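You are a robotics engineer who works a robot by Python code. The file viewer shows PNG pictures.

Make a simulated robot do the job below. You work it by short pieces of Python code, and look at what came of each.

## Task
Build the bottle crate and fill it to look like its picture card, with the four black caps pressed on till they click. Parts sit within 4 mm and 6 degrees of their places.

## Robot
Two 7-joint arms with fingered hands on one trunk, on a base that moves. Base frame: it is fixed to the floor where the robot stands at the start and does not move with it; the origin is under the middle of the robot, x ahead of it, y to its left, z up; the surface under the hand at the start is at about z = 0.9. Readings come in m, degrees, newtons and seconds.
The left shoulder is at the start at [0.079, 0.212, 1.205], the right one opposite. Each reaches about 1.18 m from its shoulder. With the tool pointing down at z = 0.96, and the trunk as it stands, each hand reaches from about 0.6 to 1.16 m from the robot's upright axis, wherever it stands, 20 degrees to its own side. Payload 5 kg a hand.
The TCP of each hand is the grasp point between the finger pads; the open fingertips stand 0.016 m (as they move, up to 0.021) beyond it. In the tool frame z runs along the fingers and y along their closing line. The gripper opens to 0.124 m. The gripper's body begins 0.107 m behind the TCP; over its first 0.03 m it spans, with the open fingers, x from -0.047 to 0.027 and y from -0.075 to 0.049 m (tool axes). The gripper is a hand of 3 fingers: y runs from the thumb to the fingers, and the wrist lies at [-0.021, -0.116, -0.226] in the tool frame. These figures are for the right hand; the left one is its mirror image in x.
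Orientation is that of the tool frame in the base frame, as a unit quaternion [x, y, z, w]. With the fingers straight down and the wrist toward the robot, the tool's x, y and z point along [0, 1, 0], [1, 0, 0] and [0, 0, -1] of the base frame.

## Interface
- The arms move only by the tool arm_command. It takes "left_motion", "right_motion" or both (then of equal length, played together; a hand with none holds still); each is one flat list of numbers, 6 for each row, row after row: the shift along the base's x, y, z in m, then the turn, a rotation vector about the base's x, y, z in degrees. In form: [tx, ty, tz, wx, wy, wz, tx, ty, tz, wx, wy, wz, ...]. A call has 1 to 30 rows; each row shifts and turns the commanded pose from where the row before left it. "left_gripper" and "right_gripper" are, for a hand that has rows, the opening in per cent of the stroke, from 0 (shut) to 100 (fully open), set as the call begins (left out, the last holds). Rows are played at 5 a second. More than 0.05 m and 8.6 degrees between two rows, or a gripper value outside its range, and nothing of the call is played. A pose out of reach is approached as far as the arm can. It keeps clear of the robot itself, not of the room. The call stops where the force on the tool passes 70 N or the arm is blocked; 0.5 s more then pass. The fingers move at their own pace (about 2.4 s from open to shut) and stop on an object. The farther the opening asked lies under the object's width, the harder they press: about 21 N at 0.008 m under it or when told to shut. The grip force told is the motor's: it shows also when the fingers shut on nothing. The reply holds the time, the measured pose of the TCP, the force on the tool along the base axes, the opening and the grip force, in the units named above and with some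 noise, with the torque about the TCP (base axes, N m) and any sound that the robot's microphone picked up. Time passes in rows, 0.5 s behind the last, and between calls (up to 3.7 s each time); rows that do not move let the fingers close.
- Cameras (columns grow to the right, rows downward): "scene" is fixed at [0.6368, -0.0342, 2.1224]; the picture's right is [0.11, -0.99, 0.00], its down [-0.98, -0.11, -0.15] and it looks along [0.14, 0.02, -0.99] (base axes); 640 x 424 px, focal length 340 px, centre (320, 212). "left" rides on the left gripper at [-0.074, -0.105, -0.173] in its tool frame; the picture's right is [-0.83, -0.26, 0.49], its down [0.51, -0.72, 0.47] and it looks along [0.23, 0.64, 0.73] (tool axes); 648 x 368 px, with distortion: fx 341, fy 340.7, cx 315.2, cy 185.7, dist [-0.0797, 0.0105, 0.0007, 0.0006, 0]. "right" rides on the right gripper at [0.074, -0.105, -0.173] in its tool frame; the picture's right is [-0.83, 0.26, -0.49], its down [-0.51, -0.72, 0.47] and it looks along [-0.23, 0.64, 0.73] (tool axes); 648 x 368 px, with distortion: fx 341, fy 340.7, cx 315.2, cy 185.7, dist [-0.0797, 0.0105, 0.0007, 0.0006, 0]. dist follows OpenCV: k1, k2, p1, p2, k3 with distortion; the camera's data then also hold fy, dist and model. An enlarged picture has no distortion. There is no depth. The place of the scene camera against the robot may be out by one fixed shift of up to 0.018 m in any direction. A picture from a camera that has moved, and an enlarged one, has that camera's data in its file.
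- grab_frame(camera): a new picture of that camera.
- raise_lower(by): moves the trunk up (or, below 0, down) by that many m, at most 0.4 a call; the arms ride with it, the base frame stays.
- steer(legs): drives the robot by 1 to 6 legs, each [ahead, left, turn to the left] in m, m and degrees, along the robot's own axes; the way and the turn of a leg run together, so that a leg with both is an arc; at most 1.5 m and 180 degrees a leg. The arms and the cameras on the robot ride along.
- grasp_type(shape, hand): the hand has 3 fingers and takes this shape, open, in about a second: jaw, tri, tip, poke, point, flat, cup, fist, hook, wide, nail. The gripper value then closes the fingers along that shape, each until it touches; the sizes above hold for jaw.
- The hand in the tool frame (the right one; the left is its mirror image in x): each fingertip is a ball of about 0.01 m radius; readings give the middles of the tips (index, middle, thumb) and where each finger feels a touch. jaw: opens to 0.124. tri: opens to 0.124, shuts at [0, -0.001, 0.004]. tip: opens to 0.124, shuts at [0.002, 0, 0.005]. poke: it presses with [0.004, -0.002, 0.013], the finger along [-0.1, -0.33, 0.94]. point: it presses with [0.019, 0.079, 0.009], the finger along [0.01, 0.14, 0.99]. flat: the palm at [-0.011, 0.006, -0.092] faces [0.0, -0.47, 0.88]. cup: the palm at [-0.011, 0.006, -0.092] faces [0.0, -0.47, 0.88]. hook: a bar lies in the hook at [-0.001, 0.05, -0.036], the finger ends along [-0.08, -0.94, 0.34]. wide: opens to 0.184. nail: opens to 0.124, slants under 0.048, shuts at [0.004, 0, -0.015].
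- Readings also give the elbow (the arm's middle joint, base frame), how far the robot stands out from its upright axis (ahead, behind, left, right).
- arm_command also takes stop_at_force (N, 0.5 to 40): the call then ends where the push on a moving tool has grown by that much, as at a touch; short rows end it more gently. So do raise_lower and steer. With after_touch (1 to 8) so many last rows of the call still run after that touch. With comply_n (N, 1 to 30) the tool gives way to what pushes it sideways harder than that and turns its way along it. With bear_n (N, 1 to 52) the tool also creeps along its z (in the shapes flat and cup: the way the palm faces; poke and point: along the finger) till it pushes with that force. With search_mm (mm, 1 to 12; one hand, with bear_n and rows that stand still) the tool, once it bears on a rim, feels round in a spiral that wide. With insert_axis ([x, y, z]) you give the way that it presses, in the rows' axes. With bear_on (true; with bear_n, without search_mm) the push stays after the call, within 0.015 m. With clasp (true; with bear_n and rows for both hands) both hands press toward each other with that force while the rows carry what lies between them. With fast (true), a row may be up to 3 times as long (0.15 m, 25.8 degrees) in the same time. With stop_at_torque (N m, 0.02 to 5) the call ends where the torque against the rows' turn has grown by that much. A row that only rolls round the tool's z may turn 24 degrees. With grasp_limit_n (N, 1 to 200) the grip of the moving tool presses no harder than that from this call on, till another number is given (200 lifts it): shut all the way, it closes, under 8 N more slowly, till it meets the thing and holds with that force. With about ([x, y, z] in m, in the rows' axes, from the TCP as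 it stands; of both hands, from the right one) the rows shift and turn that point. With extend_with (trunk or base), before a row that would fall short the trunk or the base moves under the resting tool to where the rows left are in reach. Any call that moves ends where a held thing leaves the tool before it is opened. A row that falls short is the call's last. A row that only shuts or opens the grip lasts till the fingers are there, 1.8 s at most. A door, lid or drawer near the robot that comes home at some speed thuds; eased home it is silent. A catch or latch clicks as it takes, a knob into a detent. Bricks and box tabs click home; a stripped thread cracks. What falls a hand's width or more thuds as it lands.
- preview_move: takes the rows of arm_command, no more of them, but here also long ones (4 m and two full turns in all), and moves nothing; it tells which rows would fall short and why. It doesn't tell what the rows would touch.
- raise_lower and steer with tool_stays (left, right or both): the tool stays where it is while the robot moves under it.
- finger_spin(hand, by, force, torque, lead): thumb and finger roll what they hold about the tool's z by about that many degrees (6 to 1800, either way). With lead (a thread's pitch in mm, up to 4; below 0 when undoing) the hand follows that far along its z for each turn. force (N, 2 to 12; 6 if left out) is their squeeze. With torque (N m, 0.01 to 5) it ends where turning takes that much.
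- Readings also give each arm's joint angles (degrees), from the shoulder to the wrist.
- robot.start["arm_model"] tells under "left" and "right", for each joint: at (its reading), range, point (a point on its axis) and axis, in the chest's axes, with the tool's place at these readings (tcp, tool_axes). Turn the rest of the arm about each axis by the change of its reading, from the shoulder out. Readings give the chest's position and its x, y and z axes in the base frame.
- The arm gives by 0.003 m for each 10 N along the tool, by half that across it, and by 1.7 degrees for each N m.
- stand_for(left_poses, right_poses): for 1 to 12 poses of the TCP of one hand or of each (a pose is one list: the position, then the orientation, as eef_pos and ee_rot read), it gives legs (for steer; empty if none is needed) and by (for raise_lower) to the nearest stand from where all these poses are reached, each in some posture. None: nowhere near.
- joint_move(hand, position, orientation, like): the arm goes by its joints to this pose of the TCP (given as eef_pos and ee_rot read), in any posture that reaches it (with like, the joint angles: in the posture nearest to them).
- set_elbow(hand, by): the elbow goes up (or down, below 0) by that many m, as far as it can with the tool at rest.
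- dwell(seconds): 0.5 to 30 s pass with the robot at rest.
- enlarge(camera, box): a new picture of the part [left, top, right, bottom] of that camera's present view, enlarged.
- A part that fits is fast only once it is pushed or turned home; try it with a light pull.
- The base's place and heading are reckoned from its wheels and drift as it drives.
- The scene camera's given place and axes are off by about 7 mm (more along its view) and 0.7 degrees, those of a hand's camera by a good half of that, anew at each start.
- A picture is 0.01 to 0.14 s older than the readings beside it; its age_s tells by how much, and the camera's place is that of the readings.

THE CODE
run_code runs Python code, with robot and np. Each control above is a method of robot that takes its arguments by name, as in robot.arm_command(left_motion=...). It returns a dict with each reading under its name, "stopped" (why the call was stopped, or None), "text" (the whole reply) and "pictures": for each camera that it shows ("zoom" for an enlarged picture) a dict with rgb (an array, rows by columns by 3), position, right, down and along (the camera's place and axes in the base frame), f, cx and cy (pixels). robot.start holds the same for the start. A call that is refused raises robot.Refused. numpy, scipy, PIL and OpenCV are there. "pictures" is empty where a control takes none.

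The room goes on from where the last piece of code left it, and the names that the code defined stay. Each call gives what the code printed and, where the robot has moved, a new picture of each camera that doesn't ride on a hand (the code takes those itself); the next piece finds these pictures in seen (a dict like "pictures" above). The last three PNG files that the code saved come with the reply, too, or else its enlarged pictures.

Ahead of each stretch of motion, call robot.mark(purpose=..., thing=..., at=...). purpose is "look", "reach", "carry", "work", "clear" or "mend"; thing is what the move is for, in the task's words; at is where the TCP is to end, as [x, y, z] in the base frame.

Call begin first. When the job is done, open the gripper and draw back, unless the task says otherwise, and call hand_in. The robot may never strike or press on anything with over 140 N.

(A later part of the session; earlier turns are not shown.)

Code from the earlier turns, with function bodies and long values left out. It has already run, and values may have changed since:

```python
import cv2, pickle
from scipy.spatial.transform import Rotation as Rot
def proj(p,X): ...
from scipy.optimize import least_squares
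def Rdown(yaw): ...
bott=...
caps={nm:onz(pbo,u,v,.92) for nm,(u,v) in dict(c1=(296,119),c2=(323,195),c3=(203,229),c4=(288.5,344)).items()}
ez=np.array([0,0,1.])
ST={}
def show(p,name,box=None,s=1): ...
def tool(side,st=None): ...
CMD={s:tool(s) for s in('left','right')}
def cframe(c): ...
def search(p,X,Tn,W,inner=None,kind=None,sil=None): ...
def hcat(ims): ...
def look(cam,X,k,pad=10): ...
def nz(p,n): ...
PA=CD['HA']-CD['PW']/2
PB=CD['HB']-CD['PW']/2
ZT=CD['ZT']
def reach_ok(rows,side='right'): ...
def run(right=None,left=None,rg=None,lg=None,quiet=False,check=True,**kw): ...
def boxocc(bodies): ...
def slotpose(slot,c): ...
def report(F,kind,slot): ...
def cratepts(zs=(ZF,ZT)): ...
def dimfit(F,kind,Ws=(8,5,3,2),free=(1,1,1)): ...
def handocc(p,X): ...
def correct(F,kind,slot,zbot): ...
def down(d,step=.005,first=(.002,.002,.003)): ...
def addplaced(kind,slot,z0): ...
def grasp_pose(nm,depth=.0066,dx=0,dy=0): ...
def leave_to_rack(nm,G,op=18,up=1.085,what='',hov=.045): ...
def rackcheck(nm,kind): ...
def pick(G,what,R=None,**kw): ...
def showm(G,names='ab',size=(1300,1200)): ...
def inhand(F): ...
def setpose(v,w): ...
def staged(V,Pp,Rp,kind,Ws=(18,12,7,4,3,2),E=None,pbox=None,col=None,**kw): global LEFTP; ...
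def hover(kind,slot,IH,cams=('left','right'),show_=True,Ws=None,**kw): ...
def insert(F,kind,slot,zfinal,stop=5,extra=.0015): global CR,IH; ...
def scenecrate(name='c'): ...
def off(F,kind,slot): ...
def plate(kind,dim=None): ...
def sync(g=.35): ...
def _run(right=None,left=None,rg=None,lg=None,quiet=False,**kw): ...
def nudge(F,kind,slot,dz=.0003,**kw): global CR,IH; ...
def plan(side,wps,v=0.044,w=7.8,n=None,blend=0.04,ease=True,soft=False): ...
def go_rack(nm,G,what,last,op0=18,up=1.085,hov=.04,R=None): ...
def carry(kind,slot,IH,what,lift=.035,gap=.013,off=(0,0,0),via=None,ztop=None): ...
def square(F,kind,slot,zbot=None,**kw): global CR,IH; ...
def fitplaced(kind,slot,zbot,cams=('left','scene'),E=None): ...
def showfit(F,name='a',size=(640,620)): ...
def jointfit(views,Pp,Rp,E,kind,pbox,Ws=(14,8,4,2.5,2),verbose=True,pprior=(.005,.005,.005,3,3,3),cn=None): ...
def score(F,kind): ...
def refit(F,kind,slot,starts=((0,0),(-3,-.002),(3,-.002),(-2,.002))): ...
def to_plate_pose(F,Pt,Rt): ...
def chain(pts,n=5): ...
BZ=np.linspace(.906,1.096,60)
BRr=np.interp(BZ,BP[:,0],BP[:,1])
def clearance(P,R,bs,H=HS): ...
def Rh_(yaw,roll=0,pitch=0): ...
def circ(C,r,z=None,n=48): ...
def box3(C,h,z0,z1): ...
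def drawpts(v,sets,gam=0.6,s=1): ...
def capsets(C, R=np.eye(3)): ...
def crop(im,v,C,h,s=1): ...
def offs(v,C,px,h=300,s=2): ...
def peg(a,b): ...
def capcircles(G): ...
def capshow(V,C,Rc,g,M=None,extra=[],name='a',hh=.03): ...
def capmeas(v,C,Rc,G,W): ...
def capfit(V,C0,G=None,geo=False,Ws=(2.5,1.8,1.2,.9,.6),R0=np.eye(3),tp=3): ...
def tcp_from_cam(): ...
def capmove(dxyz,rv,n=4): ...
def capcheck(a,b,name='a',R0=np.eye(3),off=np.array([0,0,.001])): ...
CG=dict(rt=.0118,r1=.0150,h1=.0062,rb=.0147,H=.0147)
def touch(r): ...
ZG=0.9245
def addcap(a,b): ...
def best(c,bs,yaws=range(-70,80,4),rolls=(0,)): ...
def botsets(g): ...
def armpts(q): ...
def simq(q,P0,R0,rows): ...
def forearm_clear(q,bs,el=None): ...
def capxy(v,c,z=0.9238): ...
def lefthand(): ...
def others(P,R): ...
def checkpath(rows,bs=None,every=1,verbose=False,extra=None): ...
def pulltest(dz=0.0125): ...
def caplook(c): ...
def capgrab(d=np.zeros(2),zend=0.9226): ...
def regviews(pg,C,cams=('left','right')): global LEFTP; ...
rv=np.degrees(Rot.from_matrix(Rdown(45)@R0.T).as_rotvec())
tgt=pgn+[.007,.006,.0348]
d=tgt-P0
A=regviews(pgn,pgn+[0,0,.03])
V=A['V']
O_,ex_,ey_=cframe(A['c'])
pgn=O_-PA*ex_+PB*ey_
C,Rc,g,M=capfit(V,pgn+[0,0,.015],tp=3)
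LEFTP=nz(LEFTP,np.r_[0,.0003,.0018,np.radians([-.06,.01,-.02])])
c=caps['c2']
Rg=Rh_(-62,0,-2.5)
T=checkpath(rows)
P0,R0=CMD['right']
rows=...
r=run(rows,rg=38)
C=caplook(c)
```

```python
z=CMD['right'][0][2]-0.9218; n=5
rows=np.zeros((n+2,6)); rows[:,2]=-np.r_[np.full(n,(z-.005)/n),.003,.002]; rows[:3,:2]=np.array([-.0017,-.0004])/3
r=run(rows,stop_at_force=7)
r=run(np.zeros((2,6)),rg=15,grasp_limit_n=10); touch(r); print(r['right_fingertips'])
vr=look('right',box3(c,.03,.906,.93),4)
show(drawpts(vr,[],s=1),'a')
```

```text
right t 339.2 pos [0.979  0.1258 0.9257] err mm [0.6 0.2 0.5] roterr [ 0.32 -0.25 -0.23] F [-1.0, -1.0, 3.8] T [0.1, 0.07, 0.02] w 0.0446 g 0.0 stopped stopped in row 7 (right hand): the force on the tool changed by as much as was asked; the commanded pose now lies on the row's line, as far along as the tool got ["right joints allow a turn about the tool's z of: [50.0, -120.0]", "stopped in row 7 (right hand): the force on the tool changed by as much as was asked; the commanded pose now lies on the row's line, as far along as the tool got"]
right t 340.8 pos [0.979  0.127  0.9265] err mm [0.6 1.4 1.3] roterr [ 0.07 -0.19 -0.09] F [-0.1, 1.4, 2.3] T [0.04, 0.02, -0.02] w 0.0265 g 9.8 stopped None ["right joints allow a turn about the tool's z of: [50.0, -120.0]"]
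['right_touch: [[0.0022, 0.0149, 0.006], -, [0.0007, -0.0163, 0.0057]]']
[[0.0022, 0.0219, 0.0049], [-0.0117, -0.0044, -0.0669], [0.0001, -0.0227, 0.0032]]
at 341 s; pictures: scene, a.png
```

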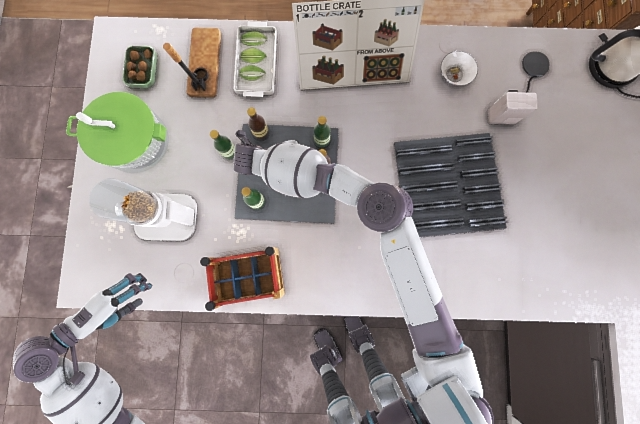

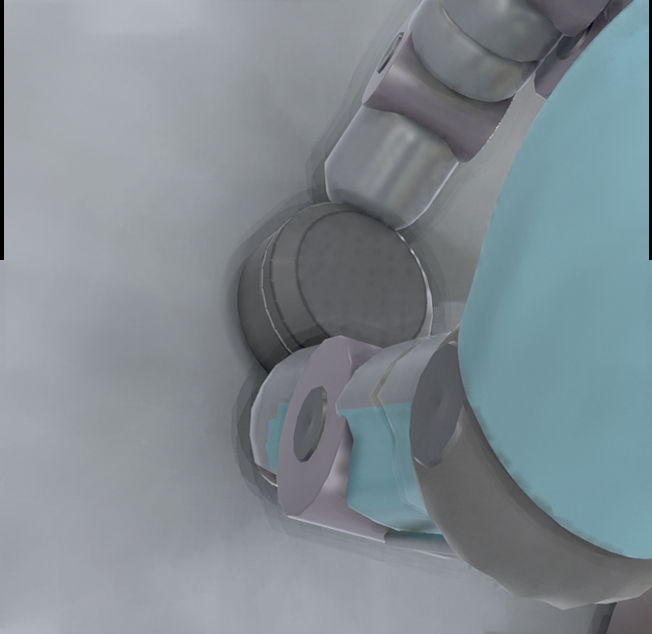

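```python
r=run(np.array([[0,0,-.0015,*(np.array([.883,.469,0])*1.0)],[0,0,-.0013,*(np.array([.883,.469,0])*1.0)],[0,0,0,0,0,0]]),grasp_limit_n=6); touch(r); print(r['right_fingertips'])
print(np.degrees(Rot.from_matrix(Rdown(-62).T@CMD['right'][1]).as_rotvec()))
```

```text
right t 341.9 pos [0.9796 0.1265 0.9256] err mm [1.2 0.9 3.2] roterr [-0.11 -0.38 -0.12] F [0.6, 0.0, 6.7] T [0.06, 0.04, 0.0] w 0.025 g 5.3 stopped None ["right joints allow a turn about the tool's z of: [50.0, -120.0]"]
['right_touch: [[0.0009, 0.014, 0.0043], -, [0.0015, -0.0185, 0.0078]]']
[[0.0022, 0.0219, 0.0049], [-0.0124, -0.0039, -0.0713], [-0.0002, -0.0233, 0.0039]]
[-0.5004  0.0009  0.    ]
at 342 s; pictures: scene
```

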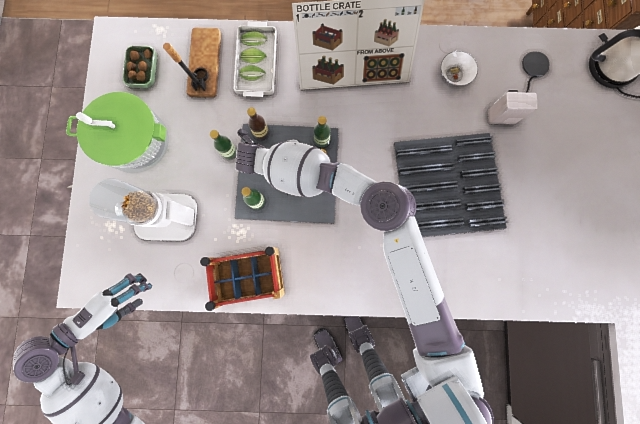

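```python
pg=peg(-1,-1)
robot.mark(purpose='carry',thing='black cap',at=[float(pg[0]),float(pg[1]),ZT+0.0165])
r=run(np.array([[0,0,.004,0,0,0],[0,0,.008,0,0,0]])); touch(r); print(r['right_fingertips'])
vr=look('right',box3(c,.03,.906,.94),4)
P,R=tool('right')
C,Rc,g,M=capfit([vr],P+R@np.array([0.001,0,.0]),tp=8); print((R.T@(C-P)*1e3).round(1))
capshow([vr],C,Rc,g,M)
P0,R0=CMD['right']; hv=np.array([pg[0]+.0005,pg[1]-.0015,ZT+0.0165+0.008+0.008])
rows=plan('right',[(np.array([P0[0],P0[1],1.02]),R0),(np.array([P0[0],P0[1],1.10]),Rdown(-54)),(np.array([0.93,0.125,1.142]),Rdown(-47)),(np.array([0.78,0.115,1.14]),Rdown(-35)),(hv+[.03,0,.03],Rdown(-20)),(hv,Rdown(-20))],v=.047,w=8.4,soft=True,blend=.03)
T=checkpath(rows,verbose=True)
```

```text
right t 342.8 pos [0.9798 0.1276 0.934 ] err mm [ 1.4  2.  -0.4] roterr [-0.03 -0.24 -0.23] F [0.3, 0.2, -0.7] T [-0.01, -0.01, 0.01] w 0.0263 g 5.5 stopped None ["right joints allow a turn about the tool's z of: [60.0, -120.0]"]
['right_touch: [[0.0012, 0.0149, 0.0059], -, [0.0001, -0.0142, 0.0054]]']
[[0.0022, 0.0219, 0.0049], [-0.0124, -0.0039, -0.0713], [-0.0002, -0.0233, 0.0039]]
 cap [979.1 127.1 933.8] tilt [-0.4  1.1  0. ] [(61, 0.08)] 
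[-0.9  0.1  0.2]
0 [0.978 0.126 0.952] hand 29 b3 forearm 44 b3 left 347 disp 121 [ 112.   16. -116.   63.  -99.   98.  -38.]
1 [0.978 0.126 0.987] hand 36 b3 forearm 76 b3 left 354 disp 124 [ 115.   16. -116.   64.  -98.  100.  -38.]
2 [0.978 0.126 1.032] hand 48 b2 forearm 116 b3 left 365 disp 139 [ 118.   17. -115.   66.  -97.  102.  -40.]
3 [0.978 0.126 1.076] hand 51 b2 forearm 157 b3 left 376 disp 168 [ 121.   19. -114.   69.  -97.  103.  -44.]
4 [0.96  0.125 1.115] hand 43 b3 forearm 195 b3 left 377 disp 192 [ 125.   20. -113.   74.  -97.  104.  -46.]
5 [0.923 0.124 1.139] hand 35 b3 forearm 219 g3 left 362 disp 178 [ 127.   22. -112.   82.  -97.  104.  -46.]
6 [0.879 0.122 1.141] hand 31 b3 forearm 224 g3 left 339 disp 170 [ 128.   23. -112.   89.  -96.  105.  -43.]
7 [0.835 0.119 1.141] hand 32 b3 forearm 233 g3 left 319 disp 173 [ 129.   24. -111.   96.  -96.  105.  -40.]
8 [0.791 0.116 1.14 ] hand 55 b3 forearm 248 g3 left 303 disp 178 [ 130.   24. -110.  102.  -95.  105.  -37.]
9 [0.748 0.114 1.133] hand 82 b3 forearm 265 g3 left 273 disp 180 [ 130.   23. -109.  108.  -95.  106.  -34.]
10 [0.704 0.112 1.125] hand 117 b3 forearm 285 g3 left 244 disp 182 [ 130.   21. -108.  112.  -94.  106.  -30.]
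11 [0.661 0.11  1.116] hand 147 g3 forearm 305 g3 left 223 disp 188 [ 129.   19. -108.  116.  -93.  106.  -26.]
12 [0.618 0.108 1.107] hand 173 g3 forearm 323 g3 left 210 disp 205 [ 129.   17. -107.  120.  -92.  106.  -22.]
13 [0.574 0.106 1.098] hand 203 g3 forearm 339 g3 left 207 disp 231 [ 128.   13. -106.  123.  -91.  106.  -18.]
14 [0.541 0.104 1.088] hand 229 g3 forearm 352 g3 left 211 disp 256 [ 127.   10. -105.  125.  -91.  106.  -15.]
15 [0.52  0.104 1.075] hand 245 g3 forearm 352 g3 left 213 disp 269 [ 126.    8. -106.  125.  -91.  106.  -12.]
16 [0.51  0.104 1.065] hand 254 g3 forearm 350 g3 left 214 disp 277 [ 125.    7. -106.  125.  -91.  106.  -11.]
17 [0.505 0.104 1.06 ] hand 258 g3 forearm 350 g3 left 215 disp 280 [ 125.    6. -106.  125.  -91.  106.  -10.]
18 [0.505 0.104 1.06 ] hand 258 g3 forearm 350 g3 left 215 disp 280 [ 125.    6. -106.  125.  -91.  106.  -10.]
rows 19 min hand/forearm/left/disp mm [ 29.  44. 207. 121.] at rows [ 0  0 13  0] q end [ 125.    6. -106.  125.  -91.  106.  -10.]
at 343 s; pictures: scene, a.png
```

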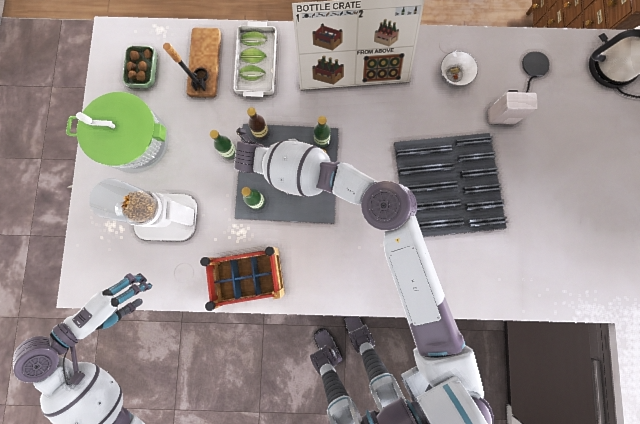

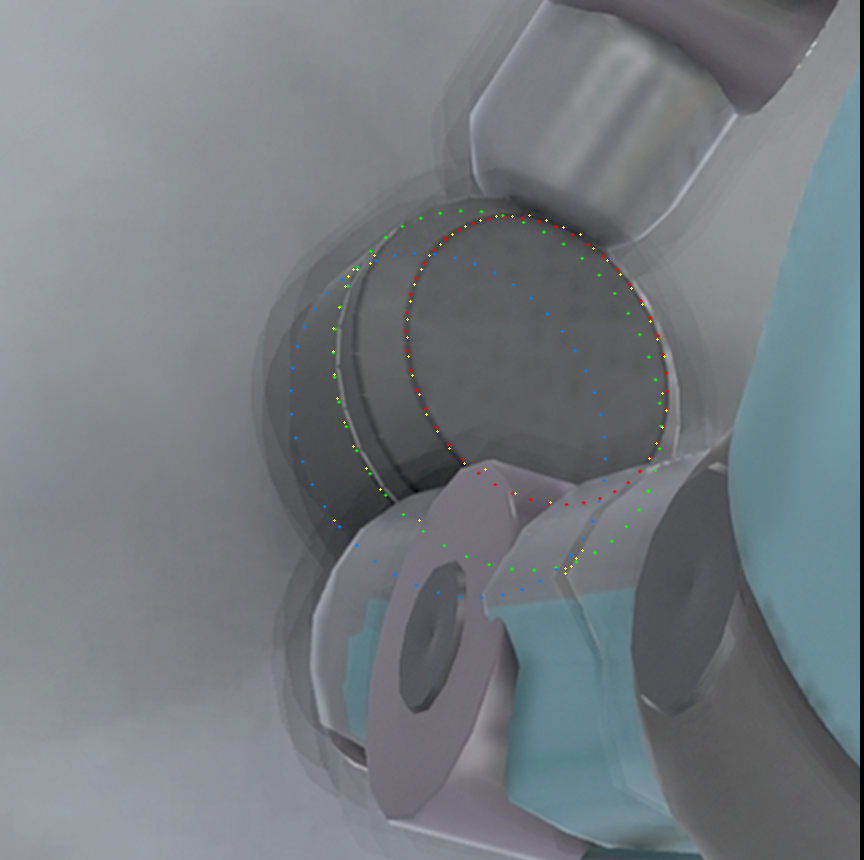

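```python
r=run(rows); touch(r)
K=capcheck(-1,-1,off=np.array([0,0,.001]))
```

```text
right t 346.8 pos [0.5048 0.1043 1.06  ] err mm [-0.2  0.3 -0.2] roterr [ 0.07 -0.09 -0.36] F [-0.5, 0.0, -0.4] T [0.03, 0.02, -0.01] w 0.0263 g 6.1 stopped None ["right joints allow a turn about the tool's z of: [230.0, -140.0]"]
['right_touch: [[0.0012, 0.0149, 0.006], -, [0.0, -0.0139, 0.0057]]']
 crate [ 0.5444  0.2228 15.7303] d [ 0.37 -1.11] 0.34  body d [-0. -0.  0.] [-0.  0. -0.]
   left [-0.1 -0.2  0.3] [ 0.02  0.   -0.01] [('crate', 392, 0.37)]
   right [ 0.2  1.  -0.6] [ 0.02 -0.02 -0.01] [('crate', 185, 0.2)]
 cap [ 506.7  105.8 1058.4] tilt [-0.  -0.4  0. ] [(72, 0.02), (56, 0.06)] 
cap top-peg [ 1.1  1.6 30.7] bottom [ 1.2  1.6 16. ] in hand [2.1 1.3 1.6]
at 347 s; pictures: scene, a.png
```

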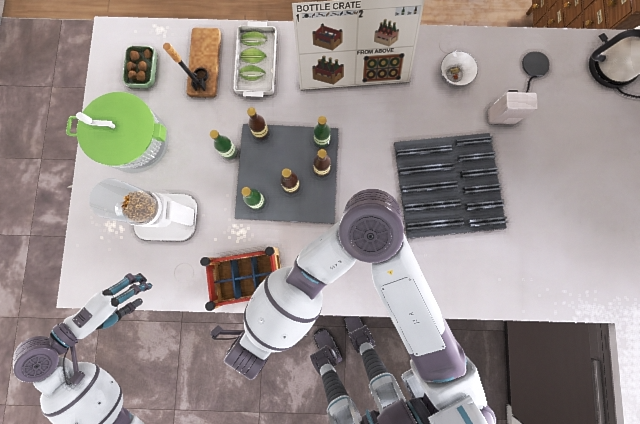

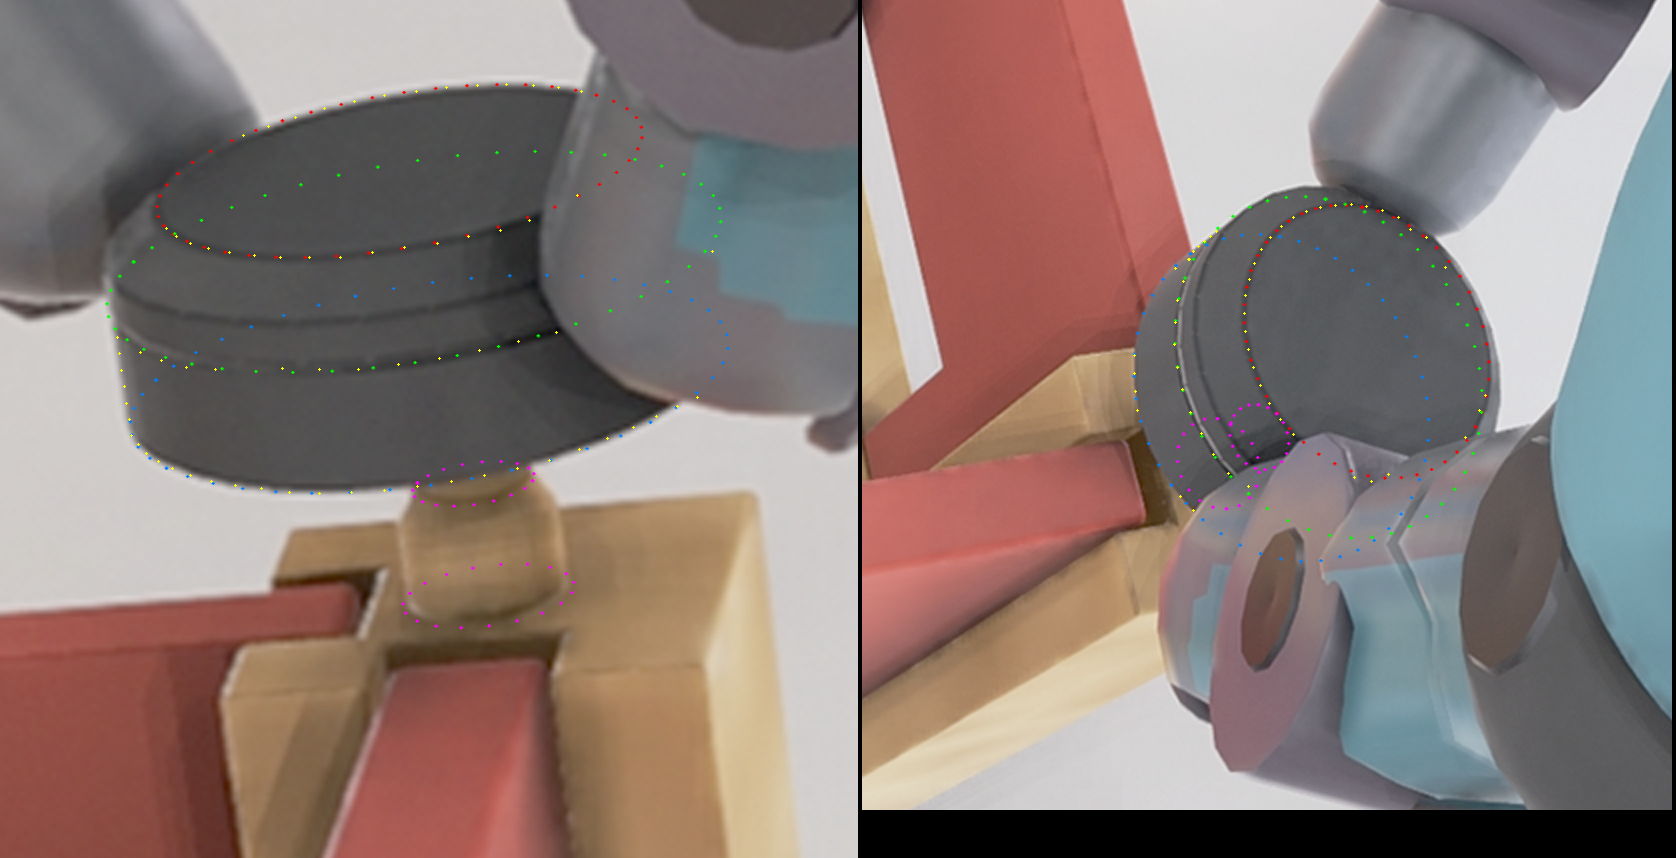

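```python
robot.mark(purpose='work',thing='black cap',at=[float(K['pg'][0]),float(K['pg'][1]),ZT+0.015])
rows=capmove(np.array([-.0011,-.0016,-.005]),np.array([0,0,0.]))[:4]
rows=np.vstack([rows,[[0,0,-.002,0,0,0]]*7])
r=run(rows,stop_at_force=4); touch(r); print(r['right_fingertips'])
K=capcheck(-1,-1,off=np.array([0.002,0.001,.001]))
```

```text
right t 349.8 pos [0.5041 0.1033 1.045 ] err mm [0.2 0.9 0.5] roterr [ 0.07 -0.09 -0.36] F [-0.4, -0.2, 1.2] T [0.0, -0.01, 0.01] w 0.0282 g 5.6 stopped stopped in row 11 (right hand): the force on the tool changed by as much as was asked; the commanded pose now lies on the row's line, as far along as the tool got ["right joints allow a turn about the tool's z of: [230.0, -180.0]", "stopped in row 11 (right hand): the force on the tool changed by as much as was asked; the commanded pose now lies on the row's line, as far along as the tool got"]
['right_touch: [[0.0027, 0.0151, 0.0051], -, [0.0018, -0.0146, 0.0052]]']
[[0.0022, 0.0219, 0.0049], [-0.0124, -0.0039, -0.0713], [0.0012, -0.0229, 0.0025]]
 crate [ 0.5441  0.2228 15.7053] d [ 0.03 -1.08] 0.31  body d [-0.  0.  0.] [-0. -0.  0.]
   left [0.  0.1 0.2] [-0.01  0.03 -0.02] [('crate', 357, 0.38)]
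   right [-0.  -0.2  3.8] [-0.11 -0.04  0.05] [('crate', 186, 0.21)]
 cap [ 504.5  106.5 1045.4] tilt [0.1 0.2 0. ] [(55, 0.08), (26, 0.19)] 
cap top-peg [-0.7  2.3 17.7] bottom [-0.7  2.3  3. ] in hand [ 3.1 -0.7 -0.4]
at 350 s; pictures: scene, a.png
```

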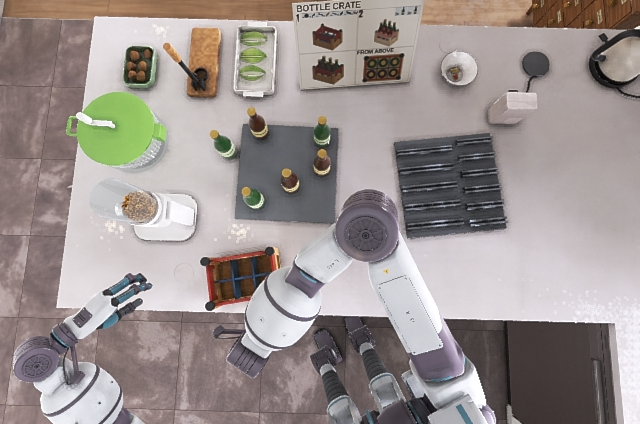

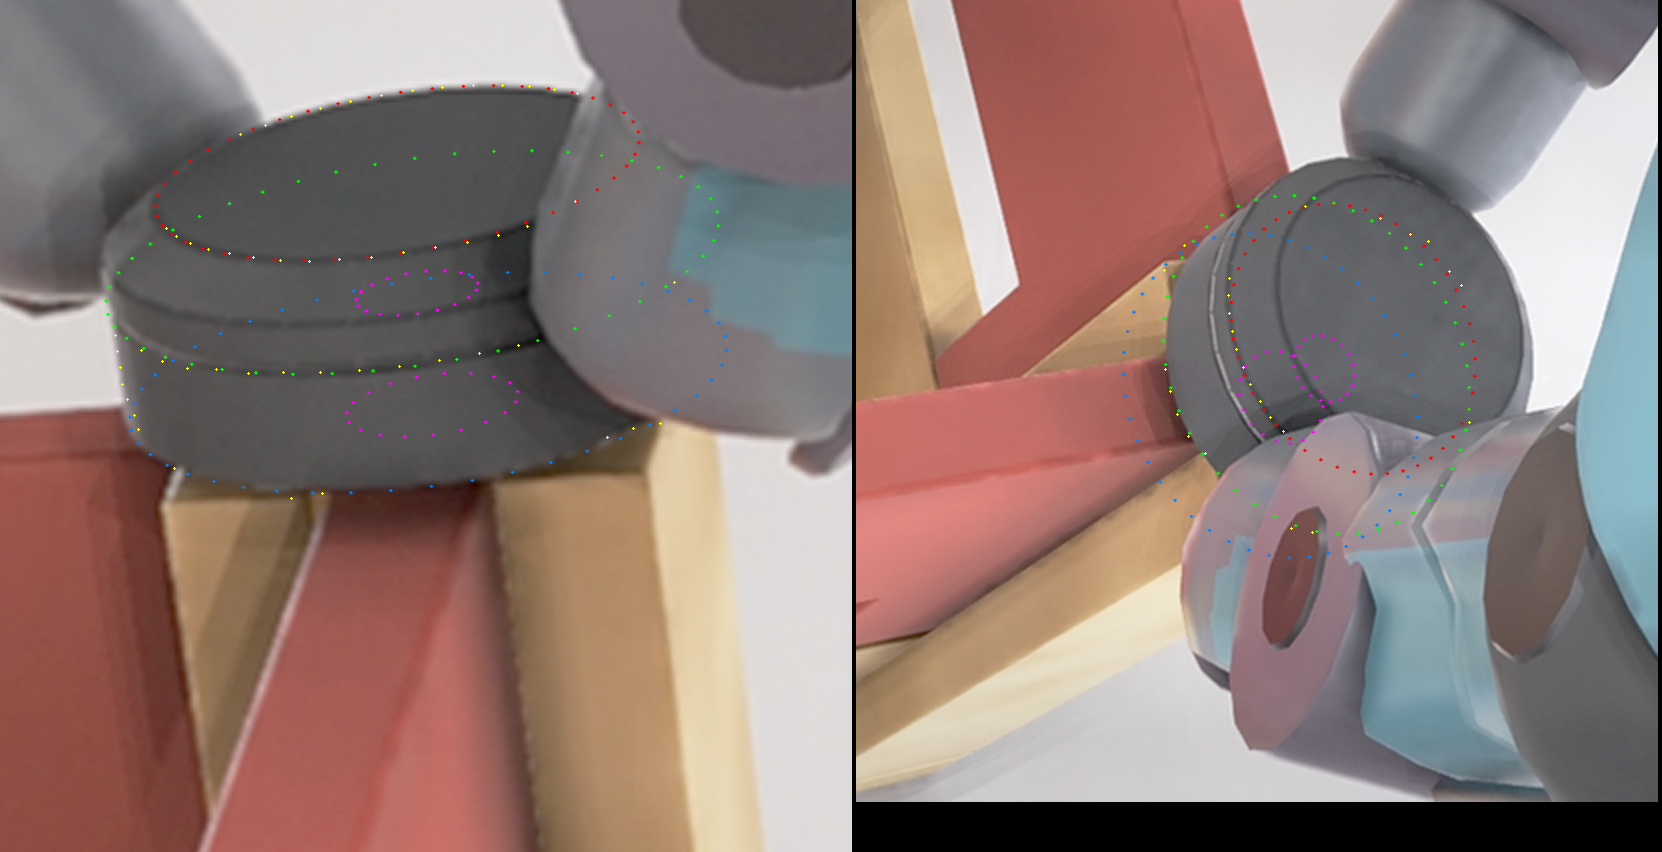

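```python
rows=np.array([[0,0,-.0015,0,0,0]]*7)
r=run(rows,rg=11,grasp_limit_n=200,stop_at_force=20); touch(r); print(r['right_fingertips'])
vl=setpose(look('left',box3(K['pg'],.03,ZT-.01,ZT+.03),6),LEFTP)
show(drawpts(vl,capsets(K['pg']+[0,0,.0147])[:1],s=2),'a')
```

```text
right t 351.7 pos [0.5041 0.1042 1.0372] err mm [0.2 1.8 3.2] roterr [ 0.16 -0.03 -0.52] F [-2.2, -1.5, 10.7] T [-0.02, -0.02, -0.03] w 0.0261 g 21.4 stopped None ["right joints allow a turn about the tool's z of: [220.0, -150.0]", 'heard: snap']
['right_touch: [[0.0027, 0.0155, 0.0032], -, [0.0001, -0.0139, 0.0028]]', 'heard: snap']
[[0.004, 0.0203, 0.0047], [-0.0124, -0.0039, -0.0713], [0.0, -0.0226, 0.003]]
at 352 s; pictures: scene, a.png
```

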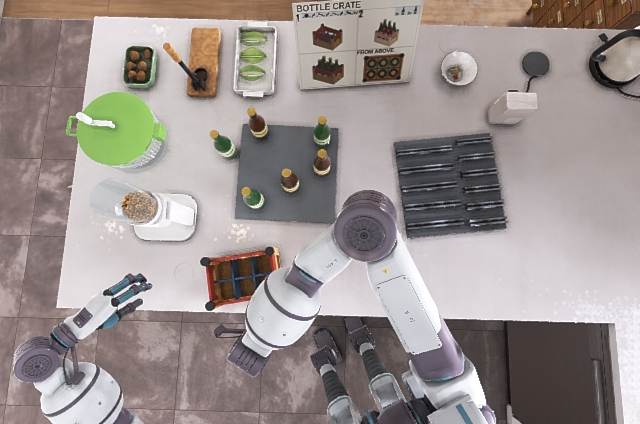

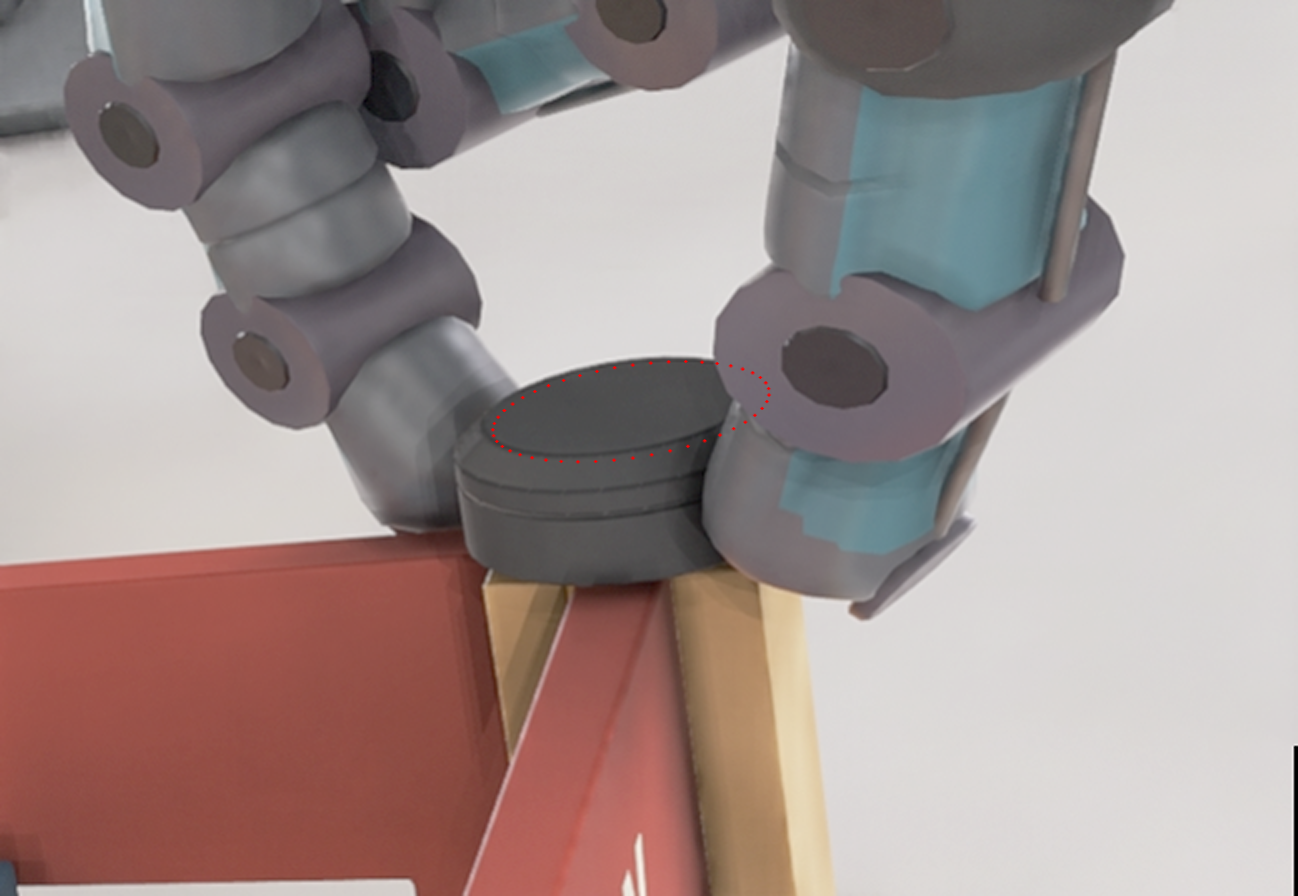

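```python
rows=np.zeros((5,6)); rows[:3,2]=np.array([.0025,.0015,.0012])
r=run(rows); touch(r)
vl=setpose(look('left',box3(K['pg'],.03,ZT-.01,ZT+.03),6),LEFTP)
z=robot.enlarge(camera='scene',box=[290,0,425,92])['pictures']['zoom']
im=cv2.resize(z['rgb'],None,fx=2,fy=2,interpolation=cv2.INTER_CUBIC)
show(hcat([drawpts(vl,capsets(K['pg']+[0,0,.0147])[:1],s=1),im]),'a')
z=robot.enlarge(camera='scene',box=[357,47,412,88])['pictures']['zoom']; show(z['rgb'],'b',s=2)
z=robot.enlarge(camera='left',box=[250,60,400,180])['pictures']['zoom']; show(z['rgb'],'c',s=2)
```

```text
right t 352.8 pos [0.5053 0.1036 1.038 ] err mm [ 1.4  1.2 -1.2] roterr [ 0.07 -0.09 -0.36] F [1.1, -0.4, -1.7] T [-0.02, -0.01, -0.05] w 0.026 g 20.9 stopped None ["right joints allow a turn about the tool's z of: [220.0, -150.0]"]
['right_touch: [[0.0026, 0.0158, 0.0028], -, [-0.0001, -0.0151, 0.0027]]']
at 353 s; pictures: scene, a.png, b.png, c.png
```

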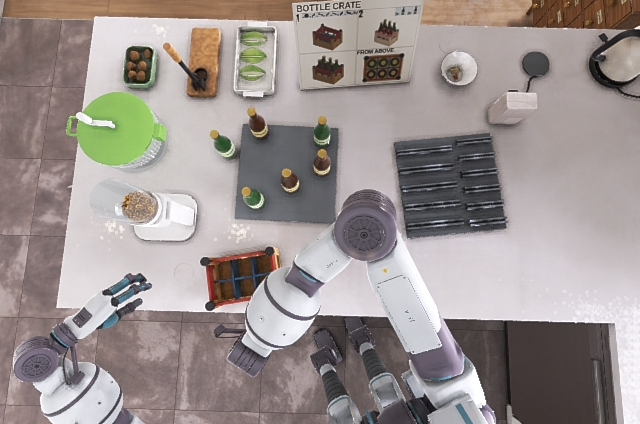

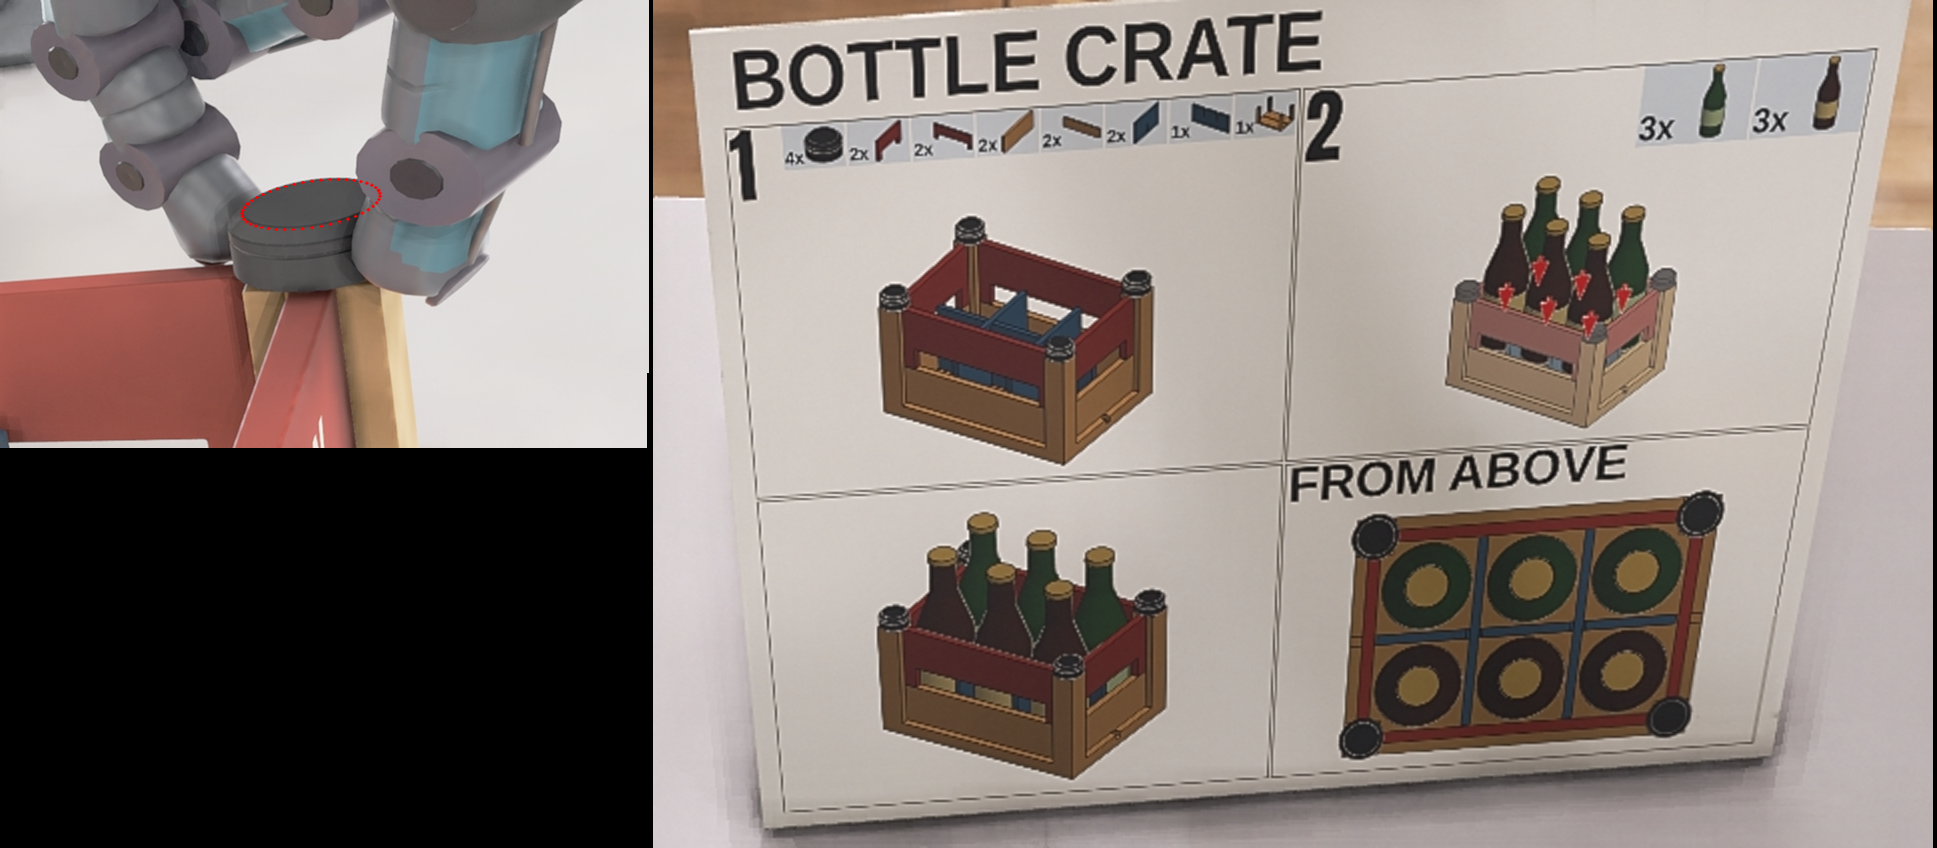

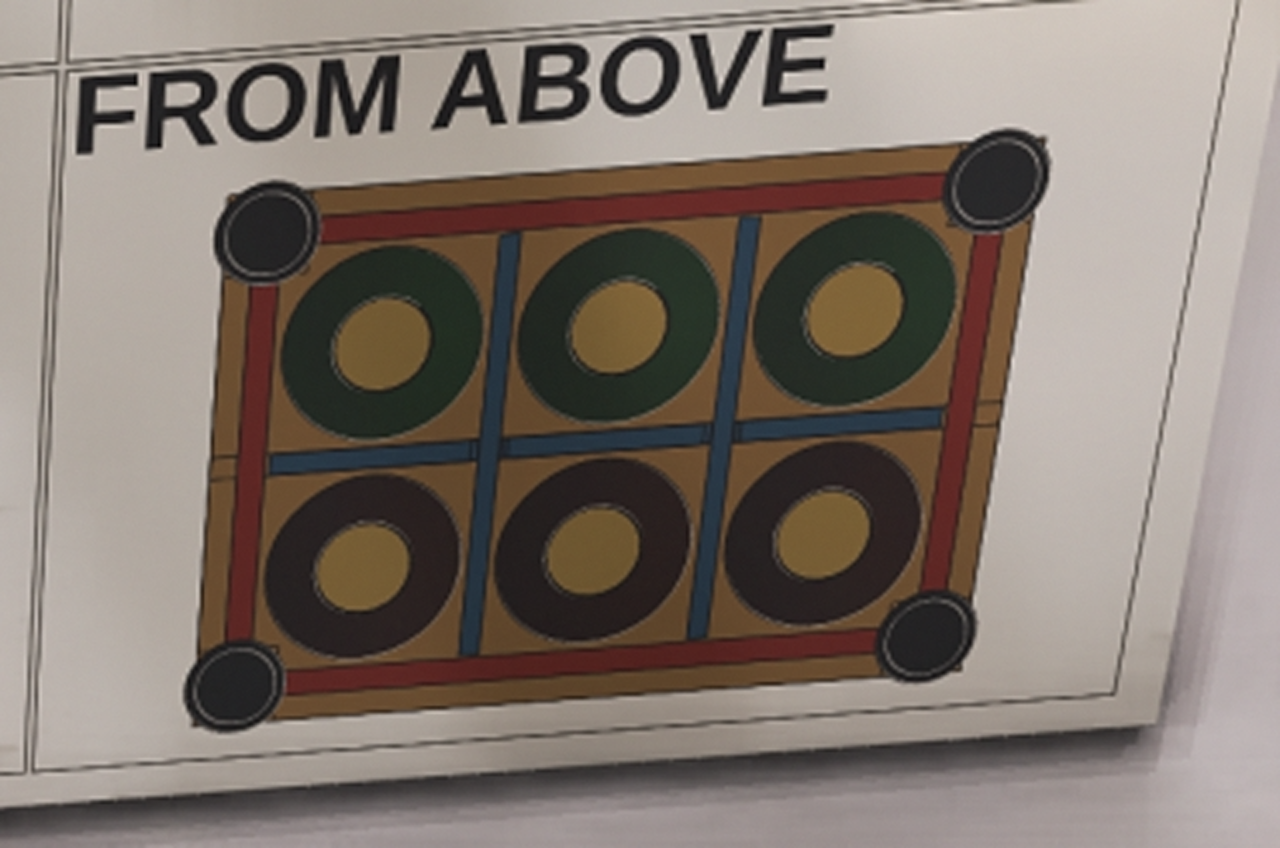

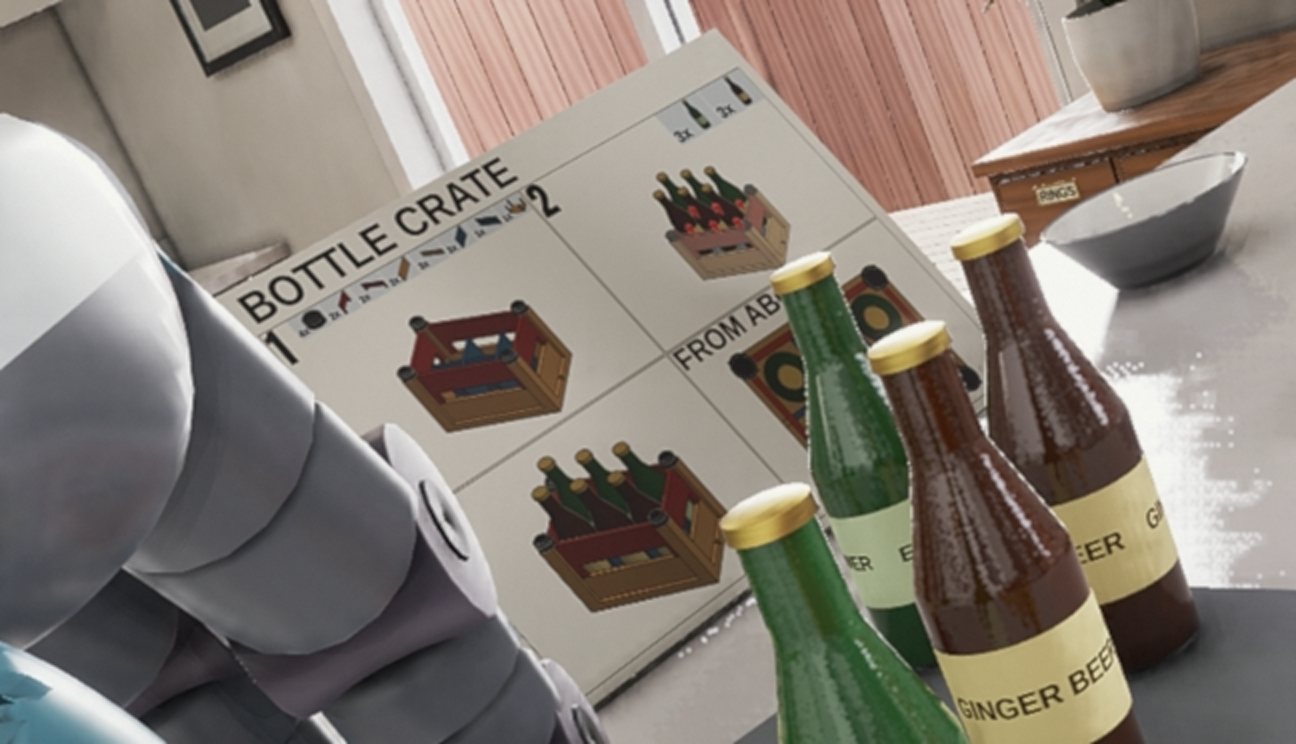

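```python
CR=np.array([0.5443,0.2228,15.72]); addcap(-1,-1)
BH=0.187
def botpts(v,B,Rb,rb=.029,hs=np.arange(.008,.094,.004),arc=True,hb=.0025,ra=.0283):
    ol=Rb.T@(v['position']-B); az=np.arctan2(ol[1],ol[0]); da=np.arccos(rb/np.hypot(*ol[:2]))
    a=np.repeat([az-da,az+da],len(hs)); h=np.tile(hs,2); L=np.c_[np.cos(a),np.sin(a),0*a]
    X=L*rb+np.outer(h,ez); T=np.tile(ez,(len(a),1)); I=X-L*1e-3; k=np.zeros(len(a),int)
    if arc:
        a=az+np.radians(np.linspace(-70,70,25)); L=np.c_[np.cos(a),np.sin(a),0*a]
        X2=L*ra+ez*hb; X=np.vstack([X,X2]); T=np.vstack([T,np.c_[-np.sin(a),np.cos(a),0*a]]); I=np.vstack([I,X2+ez*1e-3]); k=np.r_[k,np.ones(len(a),int)]
    return X,T,I,k
def botfit(V,B0,R0=np.eye(3),Ws=(5,3,2,1.2,.8),occl=None,top=None,geo=False,pr=(.005,.005,.003,3,3),verbose=True):
    x=np.zeros(7); pr=np.r_[pr[:3],np.radians(pr[3:]),[.001 if geo else 1e-5]*2]
    un=lambda x:(B0+x[:3],Rot.from_rotvec([x[3],x[4],0]).as_matrix()@R0)
    for W in Ws:
        B,Rb=un(x); M=[]
        for v in V:
            X,T,I,k=botpts(v,B,Rb); Xw=X@Rb.T+B; pxmm=v['f']/np.linalg.norm(v['position']-B)/1e3
            q,n,w,ok=search(v,Xw,T@Rb.T,max(2,W*pxmm),I@Rb.T+B)
            if occl is not None: ok&=~occl(v,Xw)
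            M.append((X[ok],q[ok],n[ok],w[ok],pxmm,k[ok]))
        def f(x,det=False):
            B,Rb=un(x); o=[]
            for v,(X,q,n,w,pm,k) in zip(V,M):
                Y=X.copy(); Y[:,:2]*=(1+(x[5]+BG[0])/.029); Y[:,2]+=k*(x[6]+BG[1])
                o.append(np.sum((proj(v,Y@Rb.T+B)-q)*n,1)/pm*(1 if det else w) if len(X) else np.zeros(0))
            if det: return o
            if top is not None: o.append((B+Rb[:,2]*top[1]-top[0])*1e3*top[2])
            return np.concatenate(o+[x/pr*.3])
        x=least_squares(f,x,x_scale=1e-3,loss='cauchy',f_scale=max(.25,W/3)).x
    B,Rb=un(x)
    if verbose: print(' bottle',(B*1e3).round(1),'tilt',np.degrees(x[3:5]).round(2),[(len(e),round(float(np.median(np.abs(e))),2)) for e in f(x,True) if len(e)],(x[5:]*1e3).round(2) if geo else '')
    return B,Rb,M
BG=np.zeros(2)
def botshow(V,B,Rb,M=None,extra=[],name='a',size=900,hh=.06):
    ims=[]
    for i,v in enumerate(V):
        X,_,_,_=botpts(v,B,Rb); S=[(X@Rb.T+B,(255,0,255)),(circ(np.zeros(3),.014,BH-.001)@Rb.T+B,(255,0,0))]+extra
        im=drawpts(v,S,gam=.7)
        if M:
            for q in M[i][1]: cv2.circle(im,(int(q[0]),int(q[1])),1,(255,255,0),-1)
        uv=proj(v,np.array(box3(B,.04,B[2]-hh,B[2]+.10))); x0,y0=np.maximum(uv.min(0).astype(int),0); x1,y1=uv.max(0).astype(int)
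        c=im[y0:y1,x0:x1]; s=min(size/c.shape[0],size/c.shape[1]); ims.append(cv2.resize(c,None,fx=s,fy=s,interpolation=cv2.INTER_CUBIC))
    show(hcat(ims),name)
g=bott['g3']; B0=np.array([g[0],g[1],.908])
V=[setpose(look('left',box3(B0,.04,.90,1.11),6),LEFTP),look('scene',box3(B0,.05,.90,1.11),6)]
B,Rb,M=botfit(V,B0,geo=True,pr=(.005,.005,.0002,.05,.05))
botshow(V,B,Rb,M,hh=.01)
print(BRr.round(4),BZ.round(3))
```

```text
bottle [812.1 229.7 908. ] tilt [-0.71 -0.32] [(60, 0.19), (66, 0.14)] [0.22 0.71]
[0.029  0.029  0.029  0.029  0.029  0.029  0.029  0.029  0.029  0.029  0.029  0.029  0.029  0.029  0.029  0.029  0.029  0.029  0.029  0.029  0.029  0.029
 0.029  0.029  0.029  0.029  0.029  0.029  0.029  0.029  0.029  0.0287 0.0277 0.0267 0.0256 0.0246 0.0236 0.0226 0.0215 0.0205 0.0195 0.0184 0.0174 0.0164
 0.0153 0.0143 0.0133 0.013  0.0129 0.0129 0.0128 0.0128 0.0127 0.0127 0.0126 0.0126 0.0125 0.014  0.014  0.014 ] [0.906 0.909 0.912 0.916 0.919 0.922 0.925 0.929 0.932 0.935 0.938 0.941 0.945 0.948 0.951 0.954 0.958 0.961 0.964 0.967 0.97  0.974 0.977 0.98  0.983 0.987
 0.99  0.993 0.996 0.999 1.003 1.006 1.009 1.012 1.015 1.019 1.022 1.025 1.028 1.032 1.035 1.038 1.041 1.044 1.048 1.051 1.054 1.057 1.061 1.064 1.067 1.07
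 1.073 1.077 1.08  1.083 1.086 1.09  1.093 1.096]
at 353 s; pictures: a.png
```

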